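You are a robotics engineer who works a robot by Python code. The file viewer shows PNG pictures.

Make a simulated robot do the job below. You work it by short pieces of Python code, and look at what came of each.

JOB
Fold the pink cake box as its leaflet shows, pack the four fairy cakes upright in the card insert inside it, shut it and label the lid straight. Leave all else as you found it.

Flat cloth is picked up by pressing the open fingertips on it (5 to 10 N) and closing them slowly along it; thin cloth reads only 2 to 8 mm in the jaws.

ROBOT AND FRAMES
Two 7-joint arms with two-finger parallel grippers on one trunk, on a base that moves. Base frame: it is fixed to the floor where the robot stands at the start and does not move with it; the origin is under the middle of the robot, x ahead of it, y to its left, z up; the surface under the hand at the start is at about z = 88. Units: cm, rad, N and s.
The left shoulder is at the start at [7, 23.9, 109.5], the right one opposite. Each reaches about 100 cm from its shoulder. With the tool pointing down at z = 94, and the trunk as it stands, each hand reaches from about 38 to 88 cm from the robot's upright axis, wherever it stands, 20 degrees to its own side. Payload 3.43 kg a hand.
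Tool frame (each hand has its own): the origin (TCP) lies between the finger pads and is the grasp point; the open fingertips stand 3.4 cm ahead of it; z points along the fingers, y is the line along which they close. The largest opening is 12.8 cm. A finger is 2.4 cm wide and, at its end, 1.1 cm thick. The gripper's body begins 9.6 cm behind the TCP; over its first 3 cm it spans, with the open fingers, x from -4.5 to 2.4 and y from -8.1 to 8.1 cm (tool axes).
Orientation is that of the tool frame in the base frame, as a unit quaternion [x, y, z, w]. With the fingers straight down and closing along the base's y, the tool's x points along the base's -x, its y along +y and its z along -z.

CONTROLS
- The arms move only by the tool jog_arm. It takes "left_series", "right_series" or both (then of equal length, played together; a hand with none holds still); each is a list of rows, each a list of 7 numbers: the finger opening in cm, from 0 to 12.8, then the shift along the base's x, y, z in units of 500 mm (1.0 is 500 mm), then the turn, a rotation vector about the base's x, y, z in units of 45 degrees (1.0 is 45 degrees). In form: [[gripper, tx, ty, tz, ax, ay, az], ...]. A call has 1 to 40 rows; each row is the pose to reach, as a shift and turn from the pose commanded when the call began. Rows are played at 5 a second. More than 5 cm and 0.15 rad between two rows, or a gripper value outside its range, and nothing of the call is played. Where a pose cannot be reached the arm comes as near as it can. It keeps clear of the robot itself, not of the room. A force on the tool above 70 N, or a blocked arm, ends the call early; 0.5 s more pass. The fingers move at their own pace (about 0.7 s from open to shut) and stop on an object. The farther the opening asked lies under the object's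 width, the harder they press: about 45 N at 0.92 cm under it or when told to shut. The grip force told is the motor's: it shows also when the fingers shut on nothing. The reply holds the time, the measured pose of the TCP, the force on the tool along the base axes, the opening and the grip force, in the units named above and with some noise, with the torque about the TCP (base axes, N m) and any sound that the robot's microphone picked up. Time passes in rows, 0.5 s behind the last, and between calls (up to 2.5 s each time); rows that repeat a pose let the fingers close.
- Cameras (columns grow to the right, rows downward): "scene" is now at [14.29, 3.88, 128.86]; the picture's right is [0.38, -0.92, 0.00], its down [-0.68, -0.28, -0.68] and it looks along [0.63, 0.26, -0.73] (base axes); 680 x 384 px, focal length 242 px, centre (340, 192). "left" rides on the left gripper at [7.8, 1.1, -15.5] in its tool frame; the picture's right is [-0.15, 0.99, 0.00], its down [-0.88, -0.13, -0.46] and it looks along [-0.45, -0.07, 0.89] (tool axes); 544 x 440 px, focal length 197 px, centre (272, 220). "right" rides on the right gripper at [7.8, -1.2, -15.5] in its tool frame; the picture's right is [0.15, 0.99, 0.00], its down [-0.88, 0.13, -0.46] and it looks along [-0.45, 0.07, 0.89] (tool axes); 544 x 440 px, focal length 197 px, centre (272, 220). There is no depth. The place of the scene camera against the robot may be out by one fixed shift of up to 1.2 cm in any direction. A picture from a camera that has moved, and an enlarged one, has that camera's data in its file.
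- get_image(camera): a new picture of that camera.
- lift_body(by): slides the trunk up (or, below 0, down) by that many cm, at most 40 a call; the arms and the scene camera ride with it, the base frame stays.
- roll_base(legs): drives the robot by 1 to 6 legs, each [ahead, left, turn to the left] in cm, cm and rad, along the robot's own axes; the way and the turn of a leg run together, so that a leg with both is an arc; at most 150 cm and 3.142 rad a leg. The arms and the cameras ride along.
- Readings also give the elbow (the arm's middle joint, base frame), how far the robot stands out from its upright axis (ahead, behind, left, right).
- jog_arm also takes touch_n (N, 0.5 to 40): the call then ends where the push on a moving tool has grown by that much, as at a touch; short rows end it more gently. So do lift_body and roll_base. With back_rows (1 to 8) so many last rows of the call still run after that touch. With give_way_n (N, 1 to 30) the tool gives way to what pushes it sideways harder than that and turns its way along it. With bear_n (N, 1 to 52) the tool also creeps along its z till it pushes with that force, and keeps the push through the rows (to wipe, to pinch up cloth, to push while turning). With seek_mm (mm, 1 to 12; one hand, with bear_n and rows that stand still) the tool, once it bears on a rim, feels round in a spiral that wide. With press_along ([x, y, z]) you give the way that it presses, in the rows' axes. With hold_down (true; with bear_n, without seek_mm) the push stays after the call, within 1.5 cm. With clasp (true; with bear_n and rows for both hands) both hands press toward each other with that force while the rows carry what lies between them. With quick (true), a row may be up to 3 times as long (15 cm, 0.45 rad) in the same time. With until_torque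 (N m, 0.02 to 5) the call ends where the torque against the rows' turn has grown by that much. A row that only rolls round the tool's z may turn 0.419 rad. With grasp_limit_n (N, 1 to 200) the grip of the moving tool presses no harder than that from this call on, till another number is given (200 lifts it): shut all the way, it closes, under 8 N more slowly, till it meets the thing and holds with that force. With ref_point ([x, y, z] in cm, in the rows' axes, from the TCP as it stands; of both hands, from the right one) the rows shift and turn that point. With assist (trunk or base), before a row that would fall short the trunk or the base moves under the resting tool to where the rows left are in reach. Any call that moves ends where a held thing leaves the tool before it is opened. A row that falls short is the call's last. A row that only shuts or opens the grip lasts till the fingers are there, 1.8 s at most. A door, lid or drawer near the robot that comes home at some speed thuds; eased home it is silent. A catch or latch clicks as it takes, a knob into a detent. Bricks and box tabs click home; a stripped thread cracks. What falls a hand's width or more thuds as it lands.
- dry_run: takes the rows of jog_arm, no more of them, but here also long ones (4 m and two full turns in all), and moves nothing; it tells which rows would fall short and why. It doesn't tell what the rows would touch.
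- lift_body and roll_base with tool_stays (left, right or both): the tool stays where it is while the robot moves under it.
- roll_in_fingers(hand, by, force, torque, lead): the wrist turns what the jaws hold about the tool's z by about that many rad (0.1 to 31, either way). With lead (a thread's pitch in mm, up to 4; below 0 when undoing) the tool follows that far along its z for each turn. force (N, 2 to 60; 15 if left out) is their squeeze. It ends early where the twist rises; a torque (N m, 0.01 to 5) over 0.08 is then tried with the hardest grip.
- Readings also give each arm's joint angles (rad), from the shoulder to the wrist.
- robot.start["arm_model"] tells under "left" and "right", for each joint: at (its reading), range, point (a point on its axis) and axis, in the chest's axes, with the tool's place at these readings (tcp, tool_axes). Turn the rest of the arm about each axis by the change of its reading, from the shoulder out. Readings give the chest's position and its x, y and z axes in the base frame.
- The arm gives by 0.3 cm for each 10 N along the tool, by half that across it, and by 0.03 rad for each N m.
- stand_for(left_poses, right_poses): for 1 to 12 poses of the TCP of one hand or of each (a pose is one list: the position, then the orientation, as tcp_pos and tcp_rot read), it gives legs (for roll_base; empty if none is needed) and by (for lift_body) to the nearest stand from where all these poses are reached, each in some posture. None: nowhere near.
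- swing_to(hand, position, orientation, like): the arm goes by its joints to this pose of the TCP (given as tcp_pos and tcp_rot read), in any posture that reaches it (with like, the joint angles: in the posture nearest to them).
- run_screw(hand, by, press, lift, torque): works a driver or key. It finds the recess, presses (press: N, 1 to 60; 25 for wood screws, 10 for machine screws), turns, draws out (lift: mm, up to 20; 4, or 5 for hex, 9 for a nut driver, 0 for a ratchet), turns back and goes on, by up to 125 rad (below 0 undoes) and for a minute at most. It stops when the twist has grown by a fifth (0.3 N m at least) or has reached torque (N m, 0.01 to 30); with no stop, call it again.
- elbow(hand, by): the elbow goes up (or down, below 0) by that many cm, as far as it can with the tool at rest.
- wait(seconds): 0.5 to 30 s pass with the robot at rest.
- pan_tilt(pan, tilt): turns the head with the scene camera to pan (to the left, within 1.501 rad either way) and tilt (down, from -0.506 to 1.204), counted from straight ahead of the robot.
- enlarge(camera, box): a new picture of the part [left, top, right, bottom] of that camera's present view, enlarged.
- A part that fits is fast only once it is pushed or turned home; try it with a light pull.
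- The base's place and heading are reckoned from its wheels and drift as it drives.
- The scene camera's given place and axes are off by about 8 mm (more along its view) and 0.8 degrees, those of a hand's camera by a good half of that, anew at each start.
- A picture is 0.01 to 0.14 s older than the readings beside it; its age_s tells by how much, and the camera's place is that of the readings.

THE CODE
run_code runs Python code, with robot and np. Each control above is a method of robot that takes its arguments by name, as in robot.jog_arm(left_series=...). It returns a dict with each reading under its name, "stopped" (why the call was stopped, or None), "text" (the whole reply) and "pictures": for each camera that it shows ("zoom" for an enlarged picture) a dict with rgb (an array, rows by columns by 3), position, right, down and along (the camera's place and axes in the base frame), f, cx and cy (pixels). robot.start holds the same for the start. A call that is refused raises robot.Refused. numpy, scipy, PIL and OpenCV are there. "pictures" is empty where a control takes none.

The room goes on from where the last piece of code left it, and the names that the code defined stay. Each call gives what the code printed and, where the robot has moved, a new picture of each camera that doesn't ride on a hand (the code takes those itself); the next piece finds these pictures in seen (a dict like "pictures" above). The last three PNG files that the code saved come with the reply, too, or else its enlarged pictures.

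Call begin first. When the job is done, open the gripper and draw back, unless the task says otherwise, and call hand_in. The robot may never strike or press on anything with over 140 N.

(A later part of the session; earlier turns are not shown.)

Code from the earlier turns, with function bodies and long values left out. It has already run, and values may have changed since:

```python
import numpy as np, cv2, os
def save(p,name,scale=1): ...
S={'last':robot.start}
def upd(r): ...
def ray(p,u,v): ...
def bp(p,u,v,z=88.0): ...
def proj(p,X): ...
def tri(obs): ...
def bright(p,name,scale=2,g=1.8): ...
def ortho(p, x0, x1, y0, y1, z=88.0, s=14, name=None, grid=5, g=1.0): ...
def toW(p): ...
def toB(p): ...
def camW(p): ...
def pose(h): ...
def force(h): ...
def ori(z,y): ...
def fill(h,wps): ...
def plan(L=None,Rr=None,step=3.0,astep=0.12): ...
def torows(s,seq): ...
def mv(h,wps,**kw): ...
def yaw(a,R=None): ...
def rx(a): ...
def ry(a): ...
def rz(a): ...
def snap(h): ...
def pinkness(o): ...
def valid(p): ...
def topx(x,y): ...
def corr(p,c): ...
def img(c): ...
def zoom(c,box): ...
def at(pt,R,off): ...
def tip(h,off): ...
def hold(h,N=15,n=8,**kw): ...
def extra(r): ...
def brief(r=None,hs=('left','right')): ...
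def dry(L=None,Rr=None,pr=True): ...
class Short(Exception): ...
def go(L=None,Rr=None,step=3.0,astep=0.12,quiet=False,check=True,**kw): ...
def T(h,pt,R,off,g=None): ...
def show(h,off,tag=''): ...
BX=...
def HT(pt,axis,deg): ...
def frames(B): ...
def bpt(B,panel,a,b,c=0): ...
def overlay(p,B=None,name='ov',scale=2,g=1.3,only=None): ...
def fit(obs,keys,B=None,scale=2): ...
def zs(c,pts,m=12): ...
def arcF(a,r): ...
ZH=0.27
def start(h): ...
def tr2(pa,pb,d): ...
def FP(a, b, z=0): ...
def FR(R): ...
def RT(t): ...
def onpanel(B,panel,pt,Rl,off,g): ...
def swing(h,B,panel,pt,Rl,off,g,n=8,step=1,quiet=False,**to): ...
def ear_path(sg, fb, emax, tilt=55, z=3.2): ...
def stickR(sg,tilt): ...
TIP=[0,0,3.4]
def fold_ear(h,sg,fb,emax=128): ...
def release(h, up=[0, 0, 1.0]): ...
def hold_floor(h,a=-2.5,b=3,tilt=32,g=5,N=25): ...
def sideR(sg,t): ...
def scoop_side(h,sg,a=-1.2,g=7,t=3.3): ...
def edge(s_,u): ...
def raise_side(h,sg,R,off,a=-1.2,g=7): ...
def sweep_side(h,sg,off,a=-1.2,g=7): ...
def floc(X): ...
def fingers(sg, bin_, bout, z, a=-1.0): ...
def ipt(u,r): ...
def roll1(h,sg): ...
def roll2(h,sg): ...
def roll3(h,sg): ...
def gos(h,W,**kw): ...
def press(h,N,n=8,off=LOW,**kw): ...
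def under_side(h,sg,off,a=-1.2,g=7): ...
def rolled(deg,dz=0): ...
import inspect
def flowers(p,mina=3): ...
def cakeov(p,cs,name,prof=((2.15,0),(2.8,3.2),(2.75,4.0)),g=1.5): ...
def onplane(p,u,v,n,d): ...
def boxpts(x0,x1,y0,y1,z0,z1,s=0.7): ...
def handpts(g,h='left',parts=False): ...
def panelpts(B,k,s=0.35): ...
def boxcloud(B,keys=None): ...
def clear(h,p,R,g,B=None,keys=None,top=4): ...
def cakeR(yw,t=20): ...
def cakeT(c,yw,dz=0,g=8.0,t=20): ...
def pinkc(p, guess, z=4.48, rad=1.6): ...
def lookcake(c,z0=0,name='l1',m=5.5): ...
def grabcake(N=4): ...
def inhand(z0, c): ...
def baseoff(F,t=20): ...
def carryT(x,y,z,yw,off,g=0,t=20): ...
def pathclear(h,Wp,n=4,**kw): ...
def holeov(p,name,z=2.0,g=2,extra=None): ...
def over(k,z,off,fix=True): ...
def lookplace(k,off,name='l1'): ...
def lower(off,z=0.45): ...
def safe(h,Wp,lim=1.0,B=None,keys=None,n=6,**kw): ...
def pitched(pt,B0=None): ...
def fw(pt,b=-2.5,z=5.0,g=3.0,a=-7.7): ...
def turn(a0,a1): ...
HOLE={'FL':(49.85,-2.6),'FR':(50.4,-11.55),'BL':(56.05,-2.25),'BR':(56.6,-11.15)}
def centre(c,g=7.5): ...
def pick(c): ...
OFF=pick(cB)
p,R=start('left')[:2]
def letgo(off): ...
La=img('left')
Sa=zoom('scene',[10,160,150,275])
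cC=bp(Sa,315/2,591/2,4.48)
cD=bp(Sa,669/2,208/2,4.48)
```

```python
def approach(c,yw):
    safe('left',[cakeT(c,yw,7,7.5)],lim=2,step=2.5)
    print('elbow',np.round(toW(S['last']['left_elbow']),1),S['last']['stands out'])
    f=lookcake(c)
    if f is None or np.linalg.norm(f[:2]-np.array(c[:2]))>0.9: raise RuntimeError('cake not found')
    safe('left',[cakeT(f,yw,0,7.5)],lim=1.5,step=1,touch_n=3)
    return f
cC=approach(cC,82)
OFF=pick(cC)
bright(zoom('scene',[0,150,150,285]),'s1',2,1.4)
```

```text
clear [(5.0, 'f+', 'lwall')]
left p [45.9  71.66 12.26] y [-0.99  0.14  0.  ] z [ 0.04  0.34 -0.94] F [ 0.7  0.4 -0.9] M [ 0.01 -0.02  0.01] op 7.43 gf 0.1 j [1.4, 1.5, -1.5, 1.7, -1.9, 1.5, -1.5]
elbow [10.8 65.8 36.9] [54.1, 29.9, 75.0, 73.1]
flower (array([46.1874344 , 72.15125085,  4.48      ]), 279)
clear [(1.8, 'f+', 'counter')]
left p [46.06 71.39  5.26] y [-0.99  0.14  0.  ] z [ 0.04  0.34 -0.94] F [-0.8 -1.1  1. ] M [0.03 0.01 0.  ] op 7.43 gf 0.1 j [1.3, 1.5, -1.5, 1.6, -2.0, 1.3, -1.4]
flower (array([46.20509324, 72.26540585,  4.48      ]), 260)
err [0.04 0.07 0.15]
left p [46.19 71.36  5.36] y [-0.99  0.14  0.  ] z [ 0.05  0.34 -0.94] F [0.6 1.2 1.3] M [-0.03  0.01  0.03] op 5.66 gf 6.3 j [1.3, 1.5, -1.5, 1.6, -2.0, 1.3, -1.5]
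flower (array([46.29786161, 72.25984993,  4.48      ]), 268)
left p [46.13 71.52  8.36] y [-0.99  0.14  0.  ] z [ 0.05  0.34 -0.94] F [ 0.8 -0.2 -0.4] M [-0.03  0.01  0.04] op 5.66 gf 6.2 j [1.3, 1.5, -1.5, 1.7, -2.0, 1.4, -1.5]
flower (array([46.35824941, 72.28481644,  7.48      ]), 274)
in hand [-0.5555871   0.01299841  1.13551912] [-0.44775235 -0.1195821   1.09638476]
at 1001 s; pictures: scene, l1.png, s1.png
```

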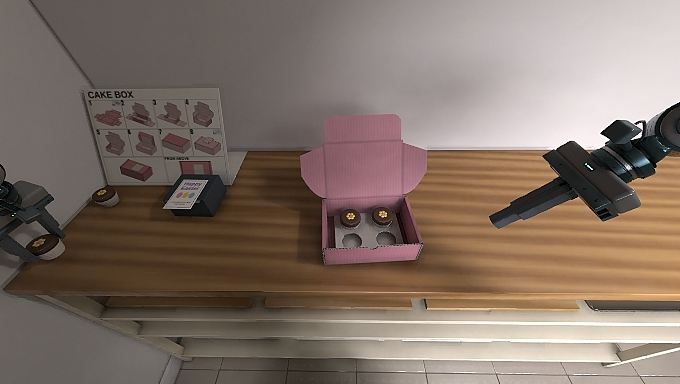

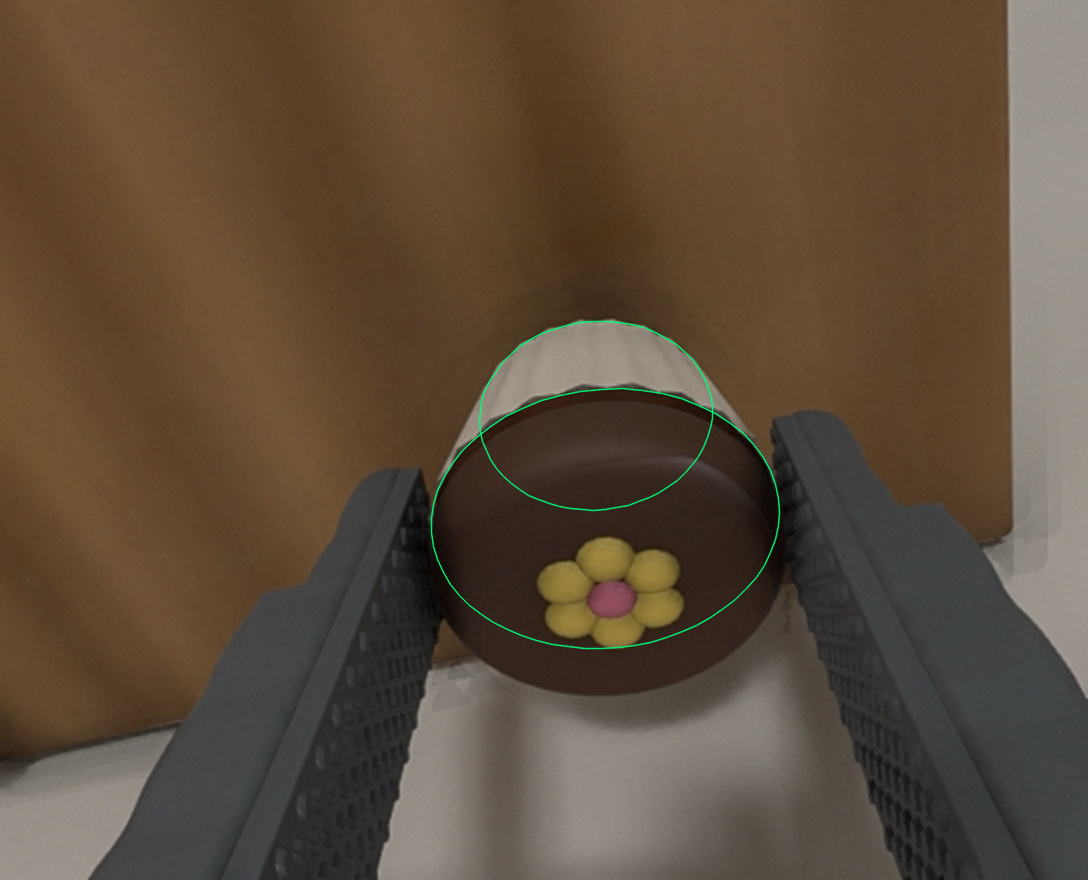

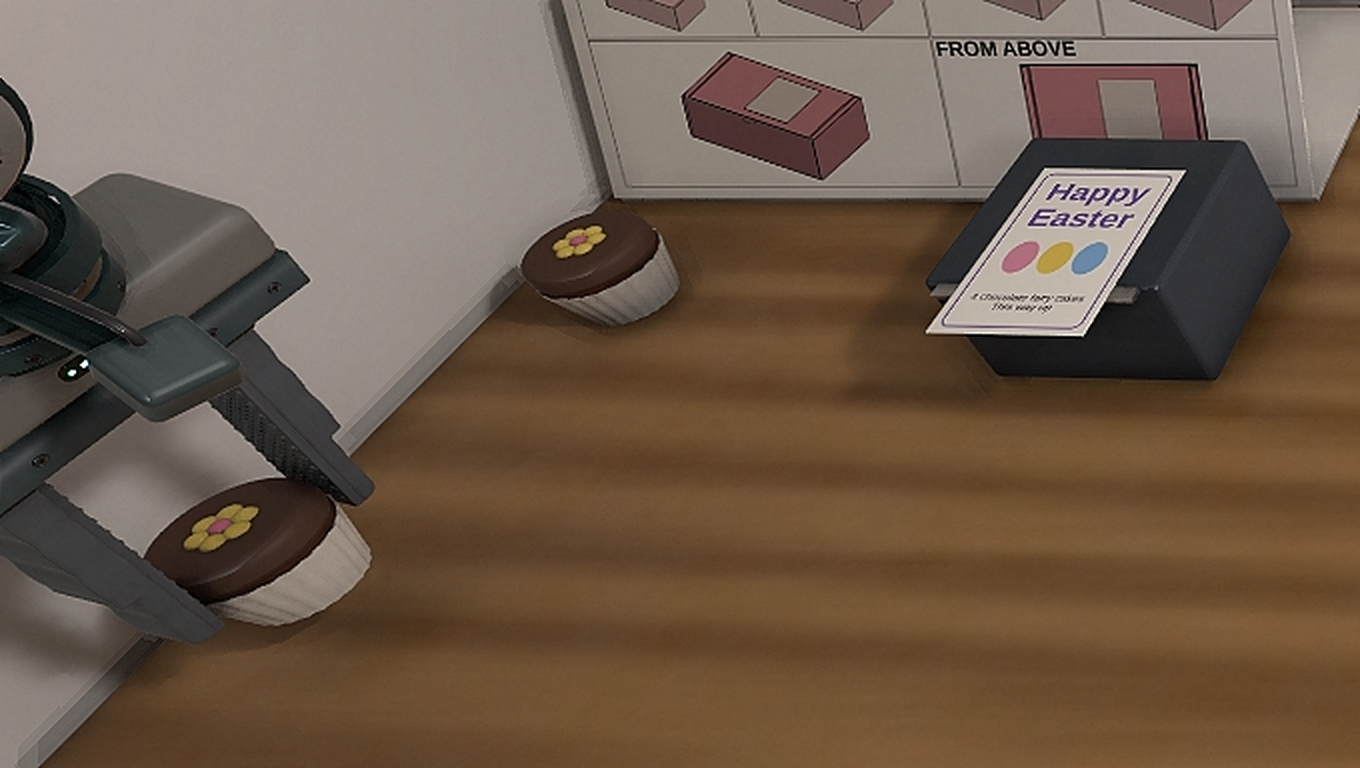

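```python
OFF=OFF+cakeR(0).inv().apply([0.12,0,0])
Wp=[carryT(47,62,9,78,OFF),carryT(49,40,11,45,OFF),carryT(50,15,11,10,OFF),carryT(50.3,-11.5,10,3.5,OFF)]
safe('left',Wp,lim=2,step=2.2,astep=0.09)
Lb=zs('left',[FP(-8,-12,2),FP(8,-12,2),FP(-8,12,2),FP(8,12,2)],3);holeov(Lb,'o1',z=2.05,g=1.5)
HOLE['FR']=(50.25,-11.55)
over('FR',5.5,OFF);over('FR',2.7,OFF);lookplace('FR',OFF)
bright(zs('right',[FP(-9,-12,0),FP(9,-12,8),FP(-9,12,8),FP(9,12,8),FP(-9,-12,8)],5),'r1',2,1.5)
```

```text
clear [(5.9, 'f+', 'counter'), (6.6, 'f-', 'disp'), (8.1, 'f-', 'sl'), (4.7, 'f+', 'il')]
left p [ 49.18 -11.5   15.22] y [-0.06  1.    0.  ] z [ 0.34  0.02 -0.94] F [0.6 1.  0.2] M [ 0.02 -0.   -0.03] op 5.66 gf 5.6 j [1.5, 0.0, -1.6, 1.9, -1.9, 1.7, -1.2]
base at [ 50.29 -11.54   5.41] aim (50.25, -11.55) F [ 0.8 -0.1 -0.6]
base at [ 50.32 -11.5    2.51] aim (50.25, -11.55) F [-0.1 -1.  -0.3]
at 1013 s; pictures: scene, o1.png, l1.png, r1.png
```

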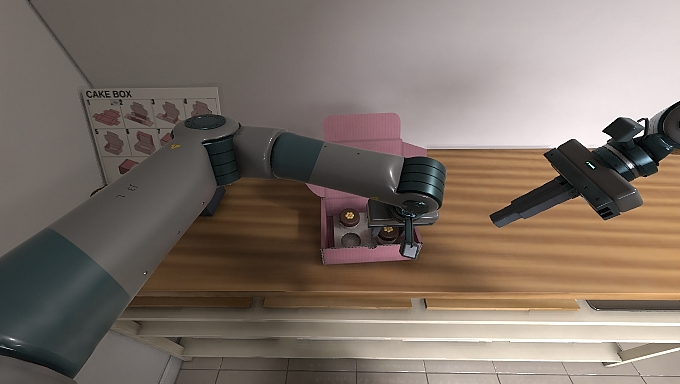

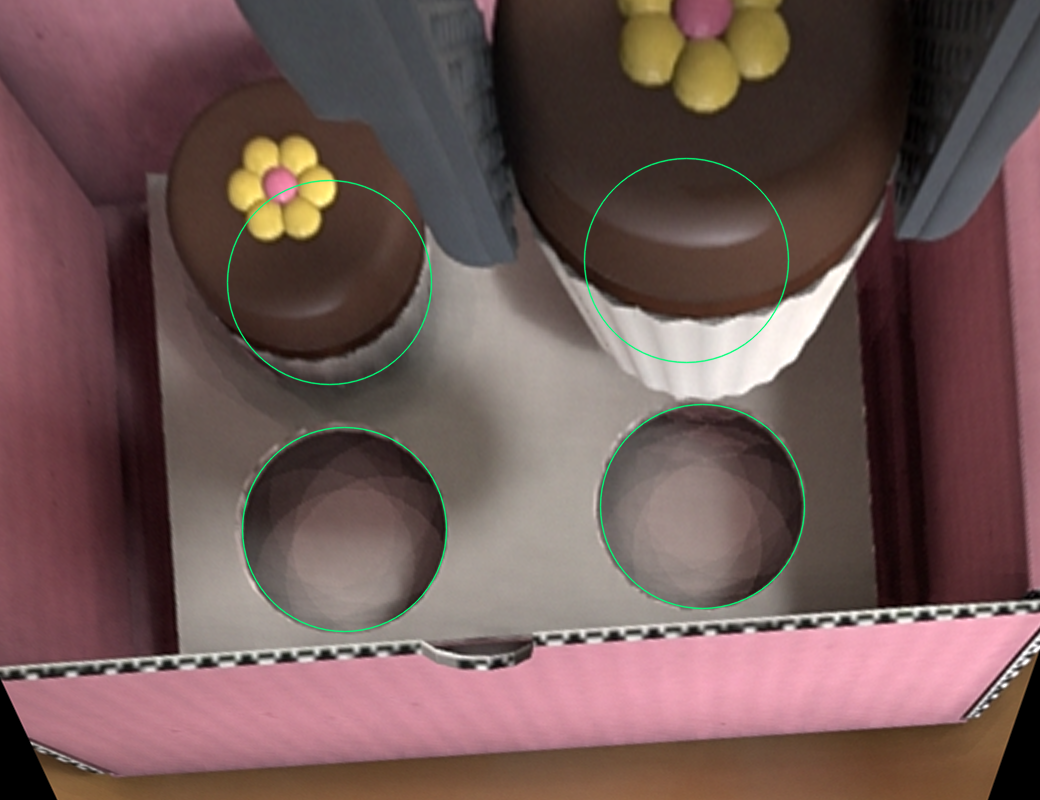

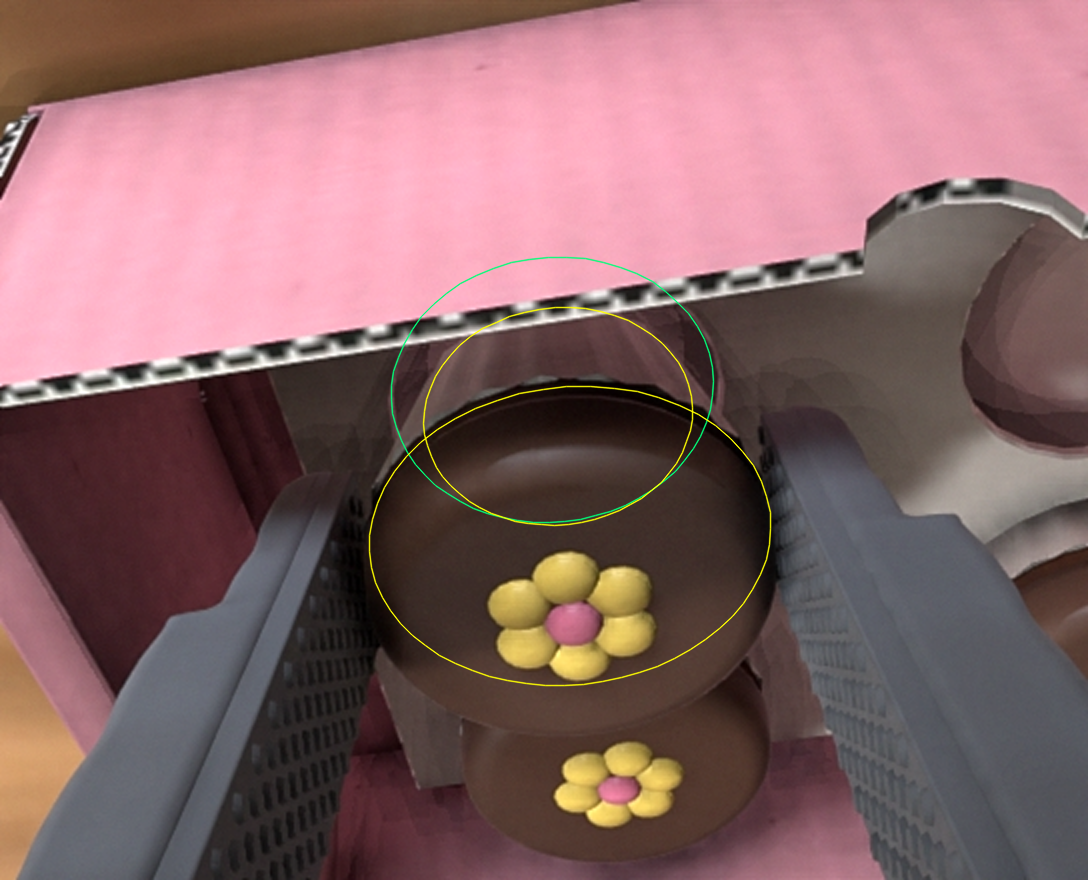

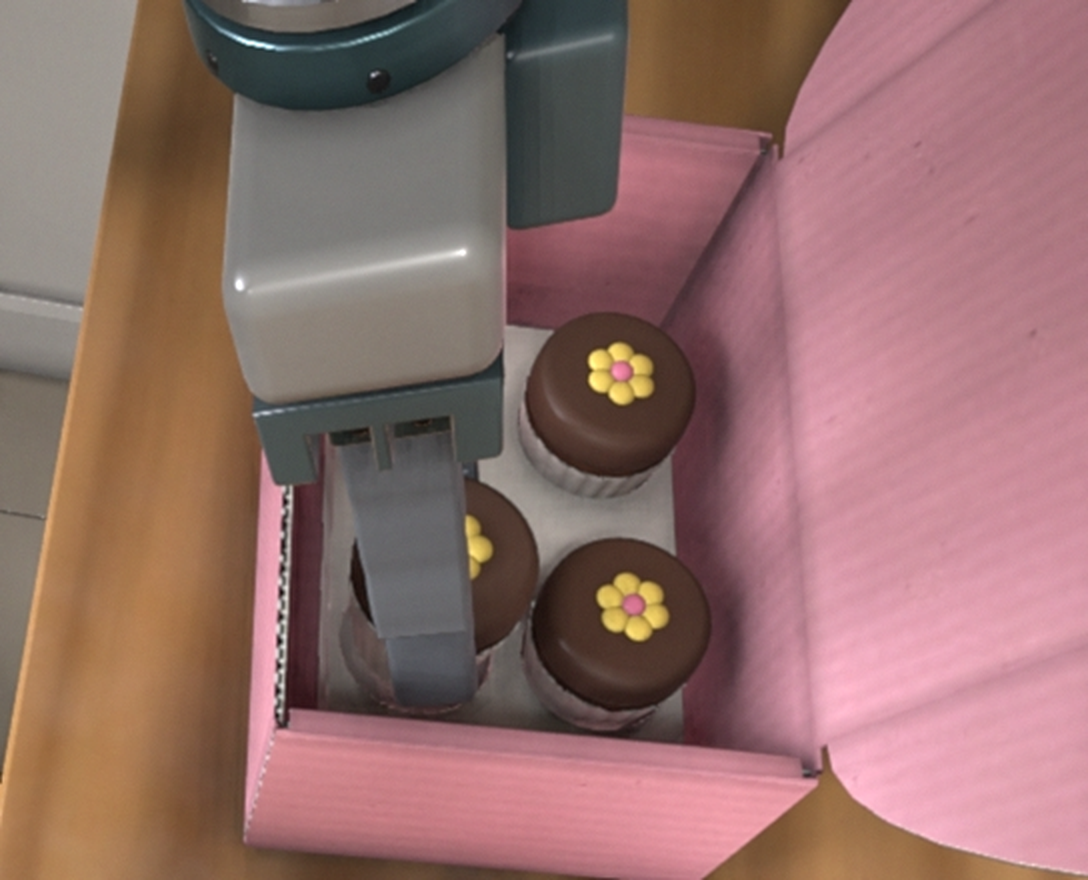

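```python
lower(OFF,0.55)
if tip('left',OFF)[2]>1.0: raise RuntimeError('stuck high')
letgo(OFF)
safe('left',[cakeT((50,5),5,11,7.5),cakeT((49,38),40,13,7.5),cakeT((55,60),75,13,7.5),cakeT((64,68),80,10,7.5)],lim=3,step=3.5)
bright(zs('right',[FP(-9,-12,0),FP(9,-12,8),FP(-9,12,8),FP(9,12,8),FP(-9,-12,8)],5),'r1',2,1.5)
cD=np.array([65.95,73.1,4.48]);f=lookcake(cD)
print('elbow',np.round(toW(S['last']['left_elbow']),1),S['last']['stands out'])
bright(img('left'),'l0',2,1.5)
```

```text
left p [ 49.29 -11.58   5.84] y [-0.05  1.    0.  ] z [ 0.34  0.02 -0.94] F [1.4 0.5 0.3] M [-0.02  0.01  0.01] op 5.66 gf 6.0 j [1.4, 0.0, -1.7, 1.9, -2.1, 1.6, -1.2]
base [ 50.25 -11.56   0.48]
left p [ 48.02 -11.5   15.13] y [-0.04  1.   -0.  ] z [ 0.35  0.01 -0.94] F [ 0.9 -0.4  0.9] M [0.01 0.02 0.  ] op 6.65 gf 0.1 j [1.5, 0.0, -1.6, 1.9, -1.9, 1.7, -1.2]
clear [(4.8, 'f+', 'il'), (5.6, 'f-', 'sl'), (7.1, 'f-', 'disp'), (9.2, 'f+', 'lwall')]
left p [63.86 67.18 15.51] y [-0.98  0.18 -0.  ] z [ 0.06  0.34 -0.94] F [ 0.8 -1.   0.4] M [ 0.01  0.01 -0.05] op 7.44 gf 0.3 j [1.5, 1.1, -1.4, 1.2, -2.0, 1.6, -1.6]
flower (array([65.91805684, 73.11445745,  4.48      ]), 249)
elbow [28.  59.7 36.6] [71.7, 29.9, 70.9, 73.1]
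at 1025 s; pictures: scene, r1.png, l1.png, l0.png
```

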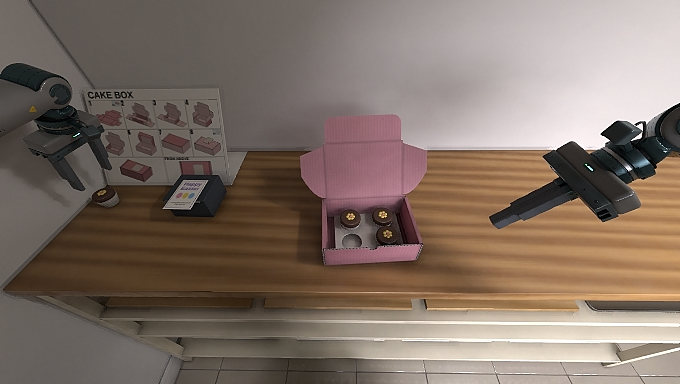

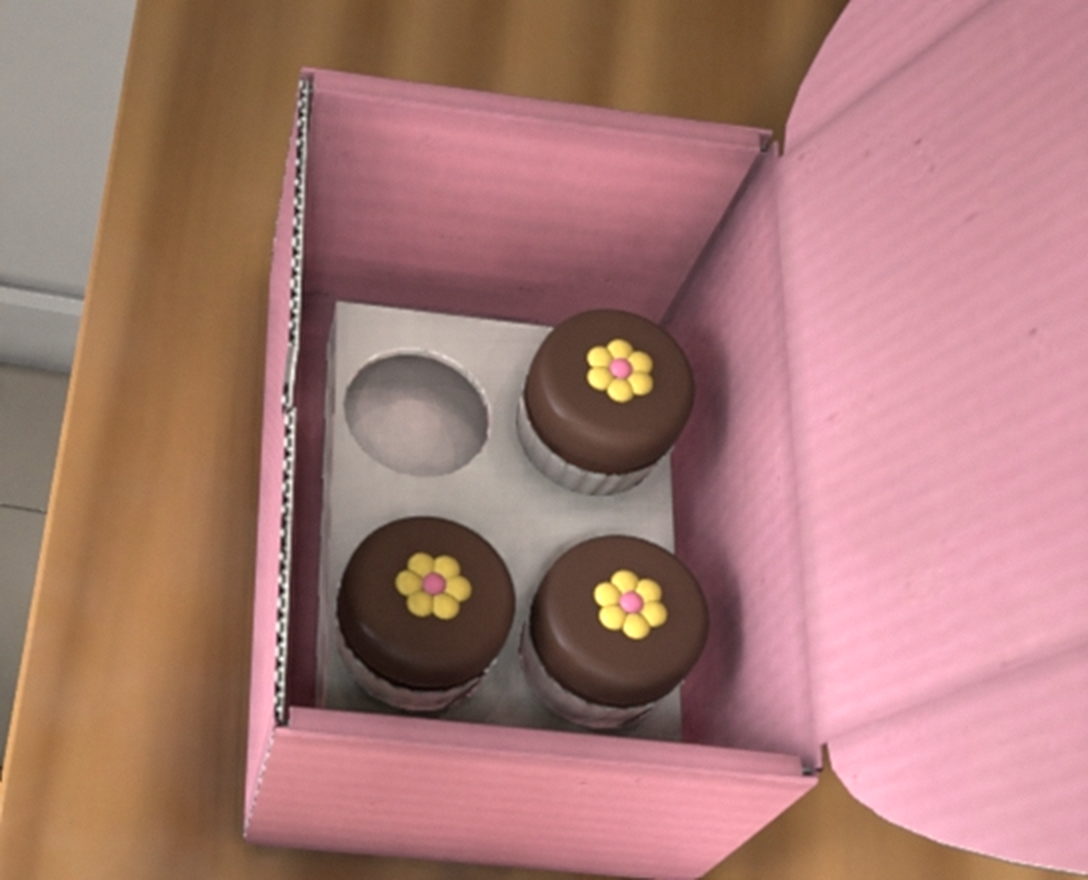

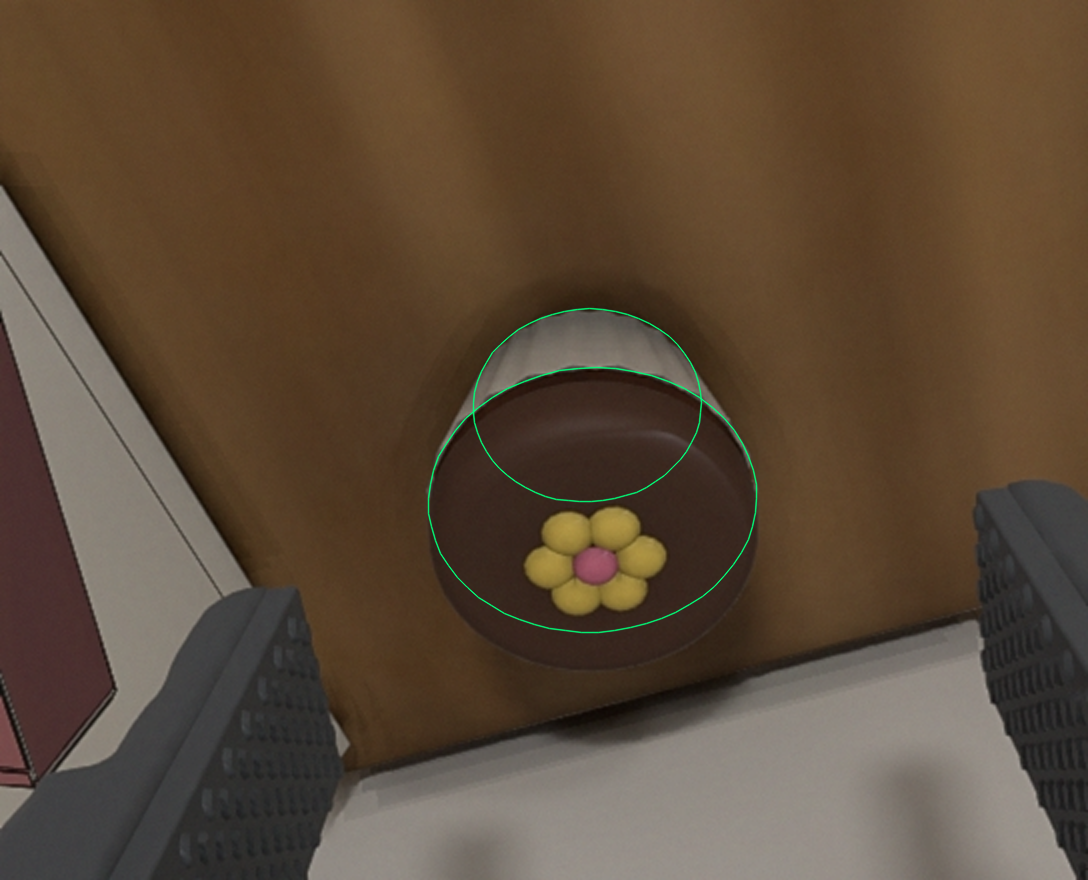

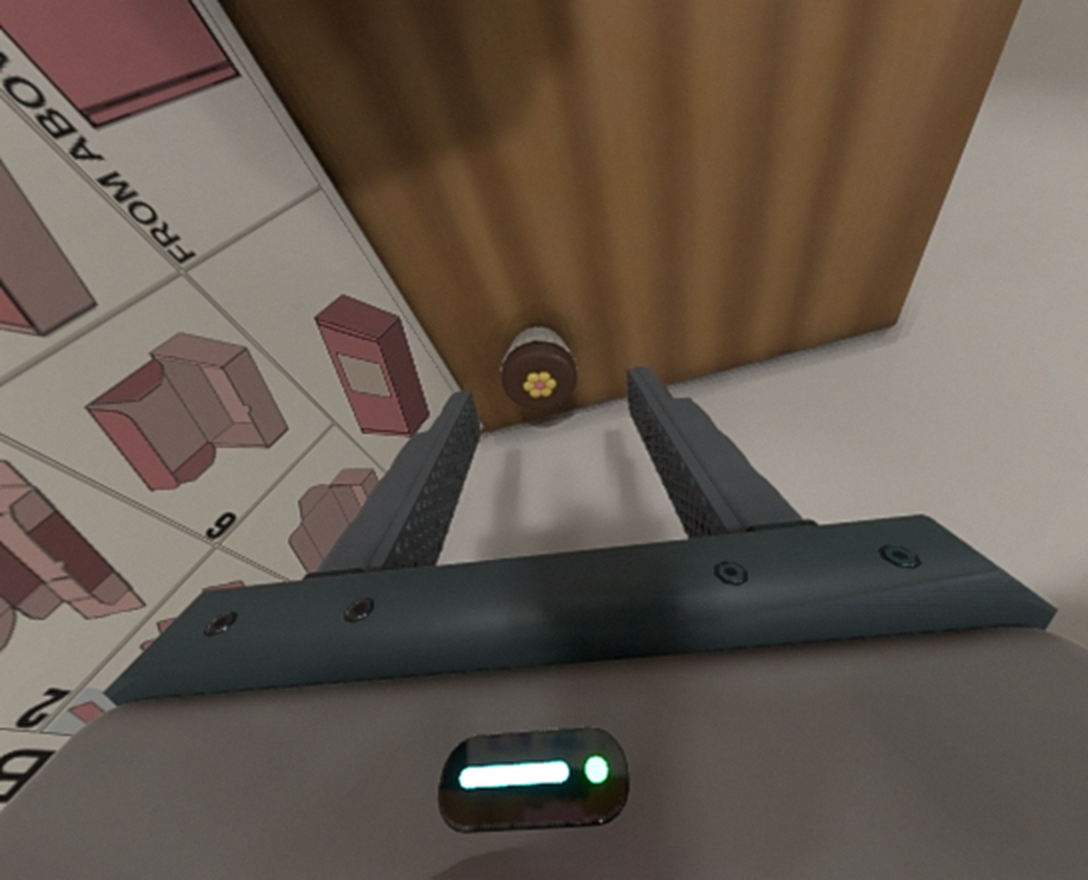

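```python
print('leaflet foot',bp(img('left'),222/2,3/2,0),bp(img('left'),480/2,425/2,0))
cD=approach(f,80)
OFF=pick(cD)+cakeR(0).inv().apply([0.1,0,0])
Wp=[carryT(62,68,9,78,OFF),carryT(51,58,11,70,OFF),carryT(49,38,11,45,OFF),carryT(50,15,11,10,OFF),carryT(49.7,-2.6,10,3.5,OFF)]
safe('left',Wp,lim=2,step=2.2,astep=0.09)
Lb=zs('left',[FP(-8,-12,2),FP(8,-12,2),FP(-8,12,2),FP(8,12,2)],3);holeov(Lb,'o1',z=2.05,g=1.5)
HOLE['FL']=(49.72,-2.6)
over('FL',5.5,OFF);over('FL',2.7,OFF);lookplace('FL',OFF)
bright(zs('right',[FP(-9,-12,0),FP(9,-12,8),FP(-9,12,8),FP(9,12,8),FP(-9,-12,8)],5),'r1',2,1.5)
```

```text
leaflet foot [73.27452114 51.09145609  0.        ] [73.83031687 79.24447057  0.        ]
clear [(4.1, 'f+', 'lwall')]
left p [65.62 72.4  12.44] y [-0.98  0.18 -0.  ] z [ 0.06  0.34 -0.94] F [-0.5  0.2 -0.3] M [-0.01 -0.01 -0.01] op 7.44 gf 0.0 j [1.4, 1.0, -1.4, 0.9, -2.0, 1.5, -1.8]
elbow [30.6 58.2 35.7] [73.6, 29.9, 76.0, 73.1]
flower (array([66.03910079, 73.02532698,  4.48      ]), 261)
clear [(1.8, 'f+', 'counter')]
left p [65.75 72.31  5.44] y [-0.98  0.18 -0.  ] z [ 0.06  0.34 -0.94] F [ 0.4 -0.2 -0.3] M [ 0.01  0.03 -0.02] op 7.44 gf 0.2 j [1.3, 1.0, -1.4, 0.9, -2.0, 1.3, -1.8]
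flower (array([66.03179154, 73.11628859,  4.48      ]), 258)
err [ 0.13 -0.02 -0.04]
left p [65.86 72.14  5.69] y [-0.98  0.18 -0.  ] z [ 0.06  0.34 -0.94] F [0.6 1.  0.5] M [ 0.02 -0.06 -0.03] op 5.68 gf 5.7 j [1.3, 1.0, -1.4, 0.9, -2.0, 1.3, -1.8]
flower (array([66.02564241, 73.01219032,  4.48      ]), 255)
left p [65.89 72.16  8.36] y [-0.98  0.17 -0.  ] z [ 0.06  0.34 -0.94] F [ 0.2  0.3 -0.9] M [ 0.01 -0.01 -0.02] op 5.68 gf 5.7 j [1.4, 1.0, -1.4, 0.9, -2.0, 1.4, -1.8]
flower (array([66.13462209, 73.35812681,  7.15      ]), 265)
in hand [-0.41262718 -0.00192274  1.44265431] [-0.72760029 -0.03178826  1.55527869]
clear [(5.2, 'f+', 'lwall'), (8.1, 'f-', 'disp'), (6.3, 'f-', 'disp'), (8.3, 'f-', 'sl'), (4.7, 'f+', 'il')]
left p [48.5  -2.53 15.64] y [-0.06  1.   -0.  ] z [ 0.34  0.02 -0.94] F [-0.3 -0.5 -0.1] M [-0.02  0.03  0.02] op 5.68 gf 5.6 j [1.5, 0.2, -1.5, 2.1, -1.9, 1.8, -1.2]
base at [49.78 -2.76  5.59] aim (49.72, -2.6) F [-0.2  0.1  0.3]
base at [49.76 -2.52  2.8 ] aim (49.72, -2.6) F [ 0.8  0.2 -0.2]
at 1049 s; pictures: scene, o1.png, l1.png, r1.png
```

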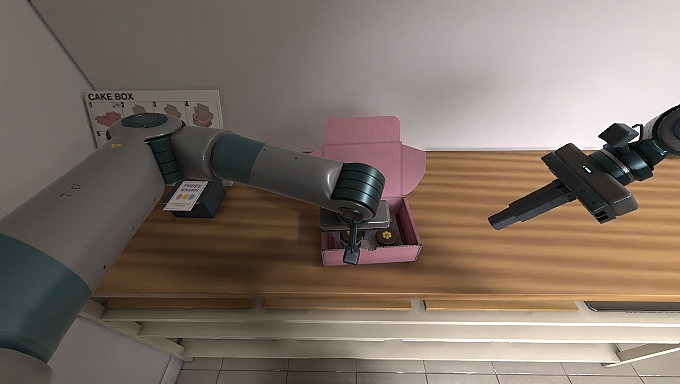

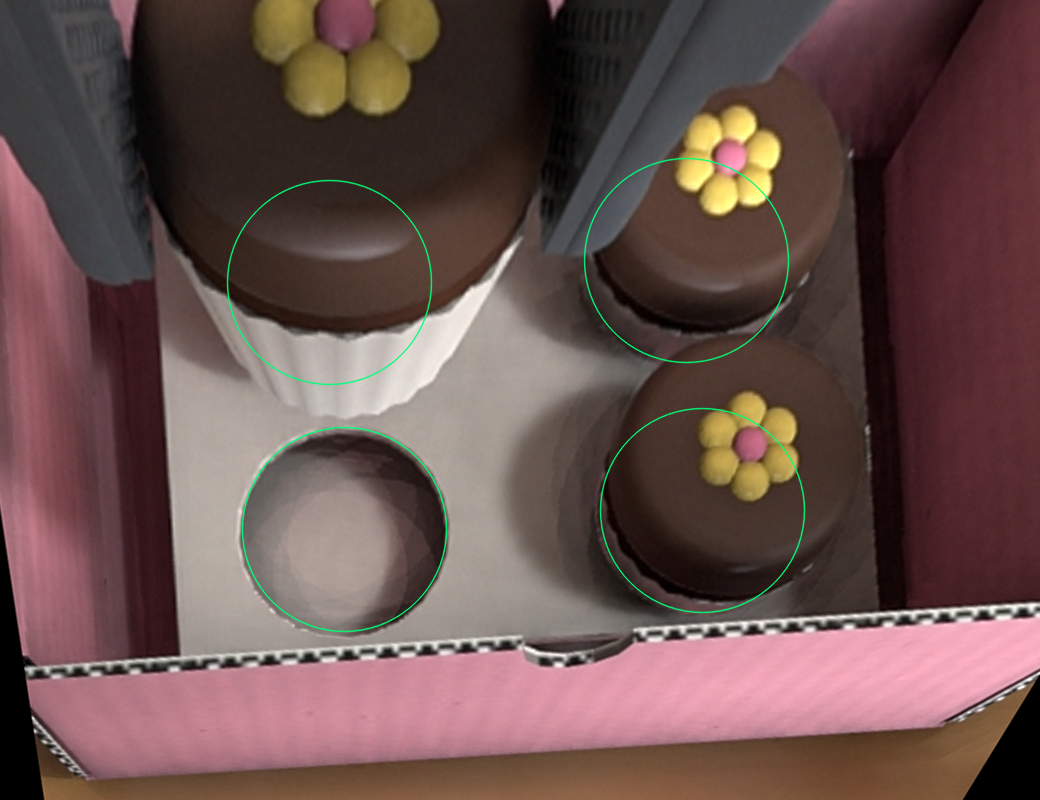

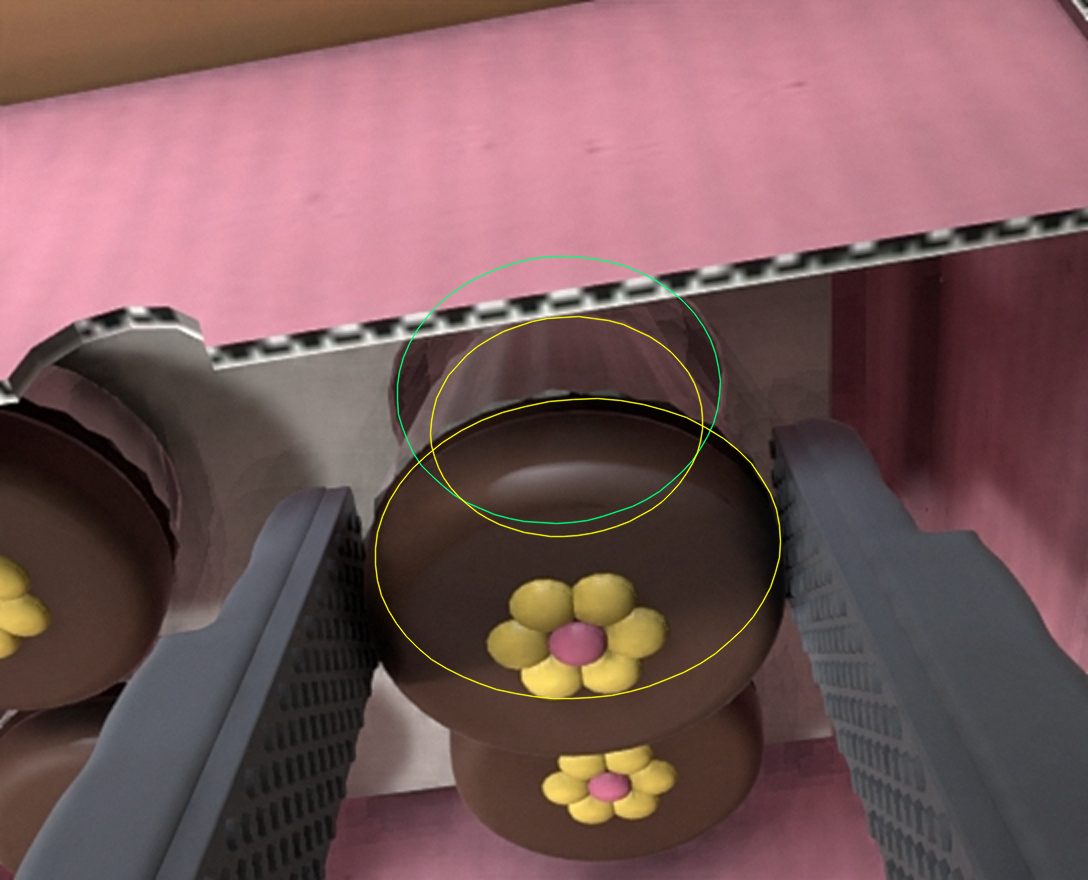

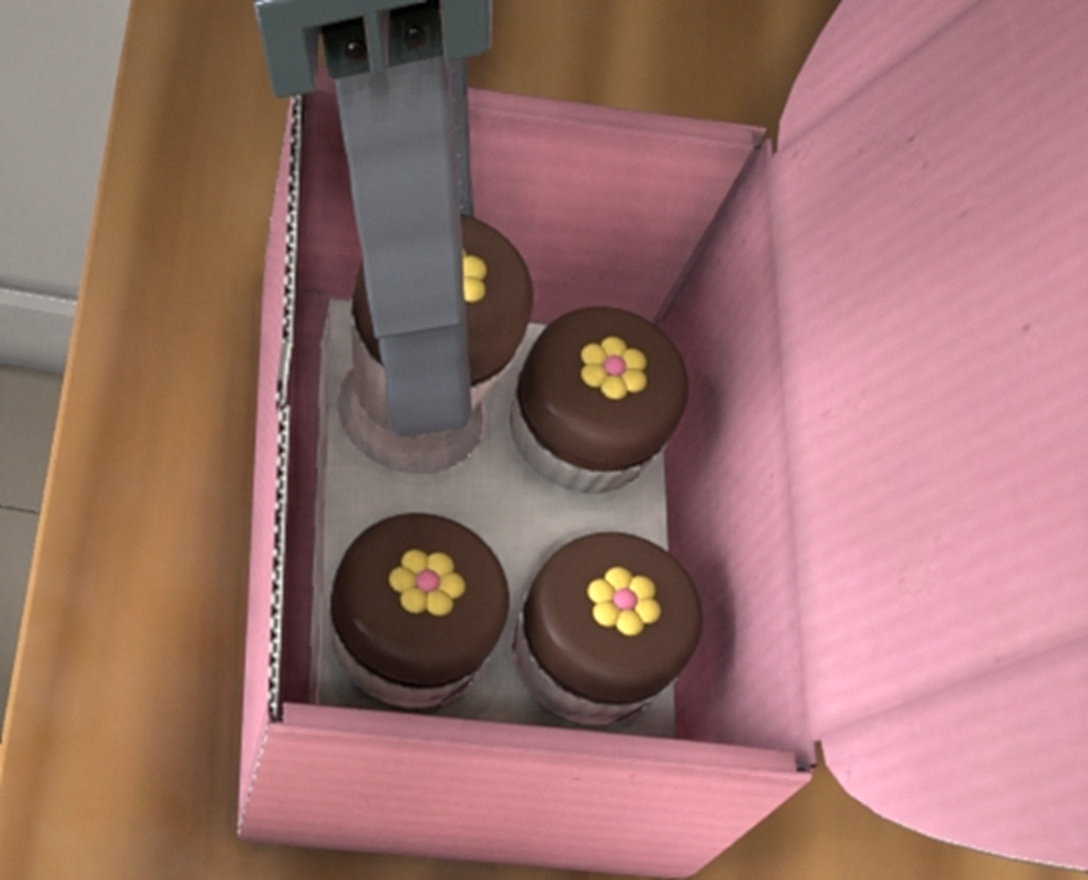

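```python
p,R=start('left')[:2];go(L=[(p+[0,-0.1,0],R,0)]*2,quiet=True)
lower(OFF,0.3)
if tip('left',OFF)[2]>1.0: raise RuntimeError('stuck high')
letgo(OFF)
safe('left',[cakeT((49,5),5,12,7.5),T('left',[49,15,18],rx(-40)*yaw(90),TIP,3)],lim=3,step=3)
box5=[FP(-9,-12,0),FP(9,-12,8),FP(-9,12,8),FP(9,12,8),FP(-9,-12,8),FP(-9,12,0)]
Zr=zs('right',box5,5);bright(Zr,'r1',2,1.5);Zl=zs('left',box5,5);bright(Zl,'l1',2,1.5)
Ps=zoom('scene',[290,100,450,275]);save(Ps,'s1',2)
for k,c in HOLE.items():
    uv=[]
    for P_ in(Zr,Zl,Ps):
        f=pinkc(P_,c,5.05,rad=0.75);uv.append((P_,*proj(P_,f[0])))
    X,e=tri(uv);print(k,np.round(X,2),np.round(X[:2]-c,2),np.round(np.abs(e).max(),1))
```

```text
left p [48.58 -2.63  6.15] y [-0.05  1.   -0.  ] z [ 0.35  0.01 -0.94] F [ 0.2  0.6 -0.3] M [0.04 0.01 0.02] op 5.68 gf 5.4 j [1.4, 0.2, -1.7, 2.1, -2.1, 1.6, -1.2]
base [49.76 -2.6   0.46]
left p [47.6  -2.52 15.1 ] y [-0.04  1.   -0.  ] z [ 0.35  0.01 -0.94] F [-0.4 -0.3  0.7] M [ 0.03  0.03 -0.02] op 6.67 gf 0.0 j [1.6, 0.2, -1.6, 2.2, -1.9, 1.7, -1.2]
clear [(4.2, 'f+', 'il'), (7.1, 'f-', 'il')]
left p [49.12 17.37 20.75] y [-1. -0. -0.] z [ 0.   -0.64 -0.77] F [0.9 0.5 0.3] M [-0.02 -0.01  0.02] op 2.99 gf 0.1 j [1.3, 1.0, -1.2, 2.1, -1.3, 1.2, -0.6]
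FL [49.66 -2.62  5.  ] [-0.06 -0.02] 0.8
FR [ 50.21 -11.53   4.99] [-0.04  0.02] 1.1
BL [55.89 -2.3   5.  ] [-0.04 -0.07] 0.6
BR [ 56.53 -11.05   4.98] [0.03 0.1 ] 0.9
at 1061 s; pictures: scene, r1.png, l1.png, s1.png
```

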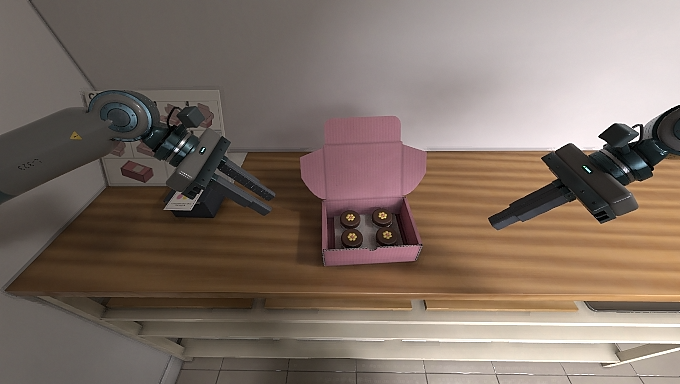

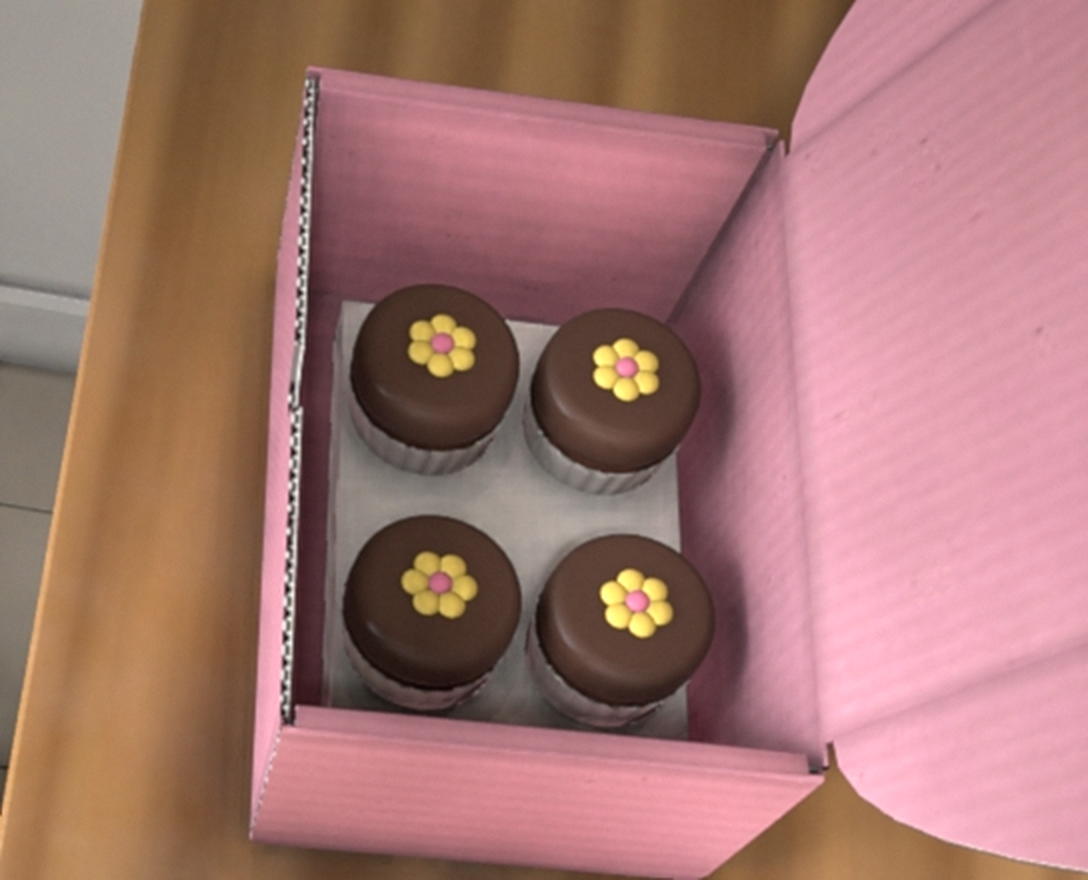

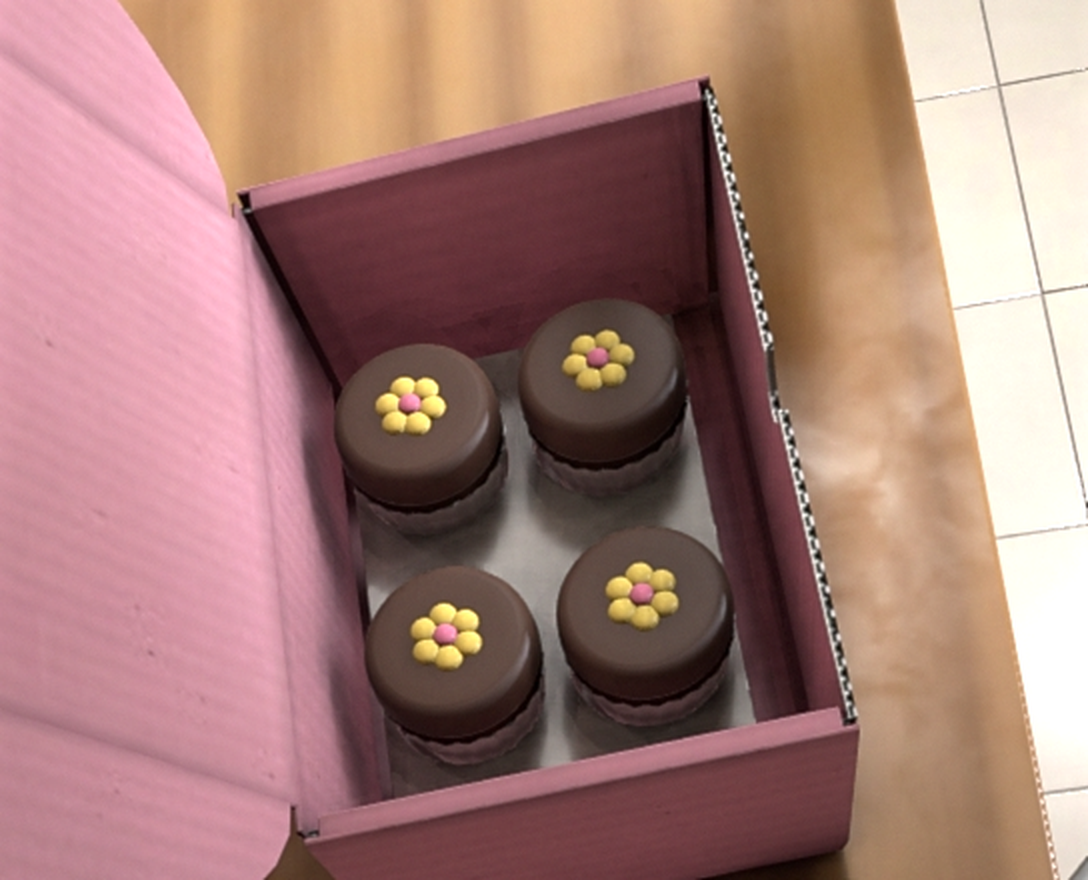

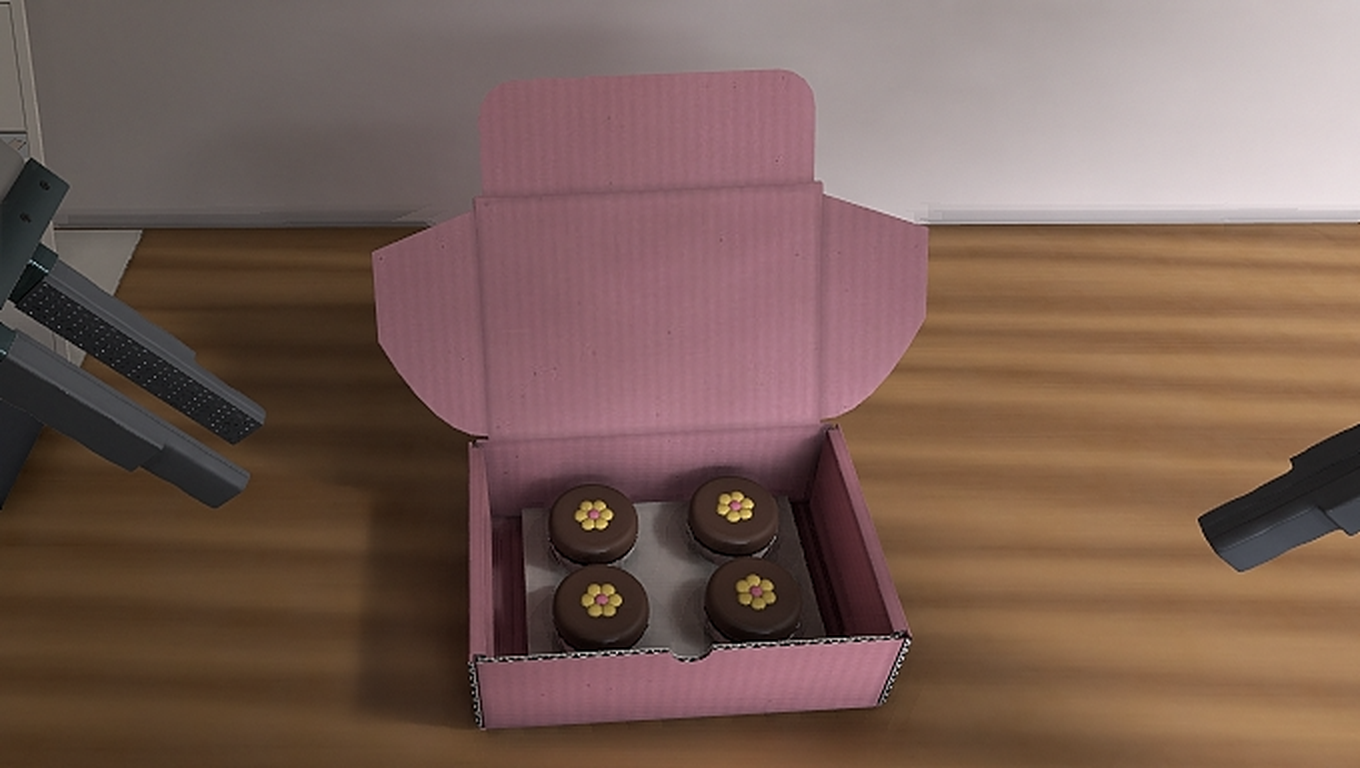

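```python
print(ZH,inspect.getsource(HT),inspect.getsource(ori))
lidp=lambda B:[bpt(B,*q) for q in(('wl',27,17),('wr',27,-17),('tuck',36.6,10),('tuck',36.6,-10),('floor',-8,12),('floor',-8,-12))]
Zr=zs('right',lidp(BX),5);Zl=zs('left',lidp(BX),5)
on=['front','back','lid','wl','wr','tuck','tl','tr']
overlay(Zr,BX,'r1',g=1.3,only=on);overlay(Zl,BX,'l1',g=1.3,only=on);overlay(Ps,BX,'s1',only=on)
```

```text
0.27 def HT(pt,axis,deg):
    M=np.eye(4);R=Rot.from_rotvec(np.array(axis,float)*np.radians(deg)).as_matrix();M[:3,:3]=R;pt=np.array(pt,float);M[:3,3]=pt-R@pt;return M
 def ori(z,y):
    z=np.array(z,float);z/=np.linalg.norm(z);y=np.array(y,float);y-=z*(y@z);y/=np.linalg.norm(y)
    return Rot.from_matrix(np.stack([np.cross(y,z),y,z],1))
at 1061 s; pictures: r1.png, l1.png, s1.png
```

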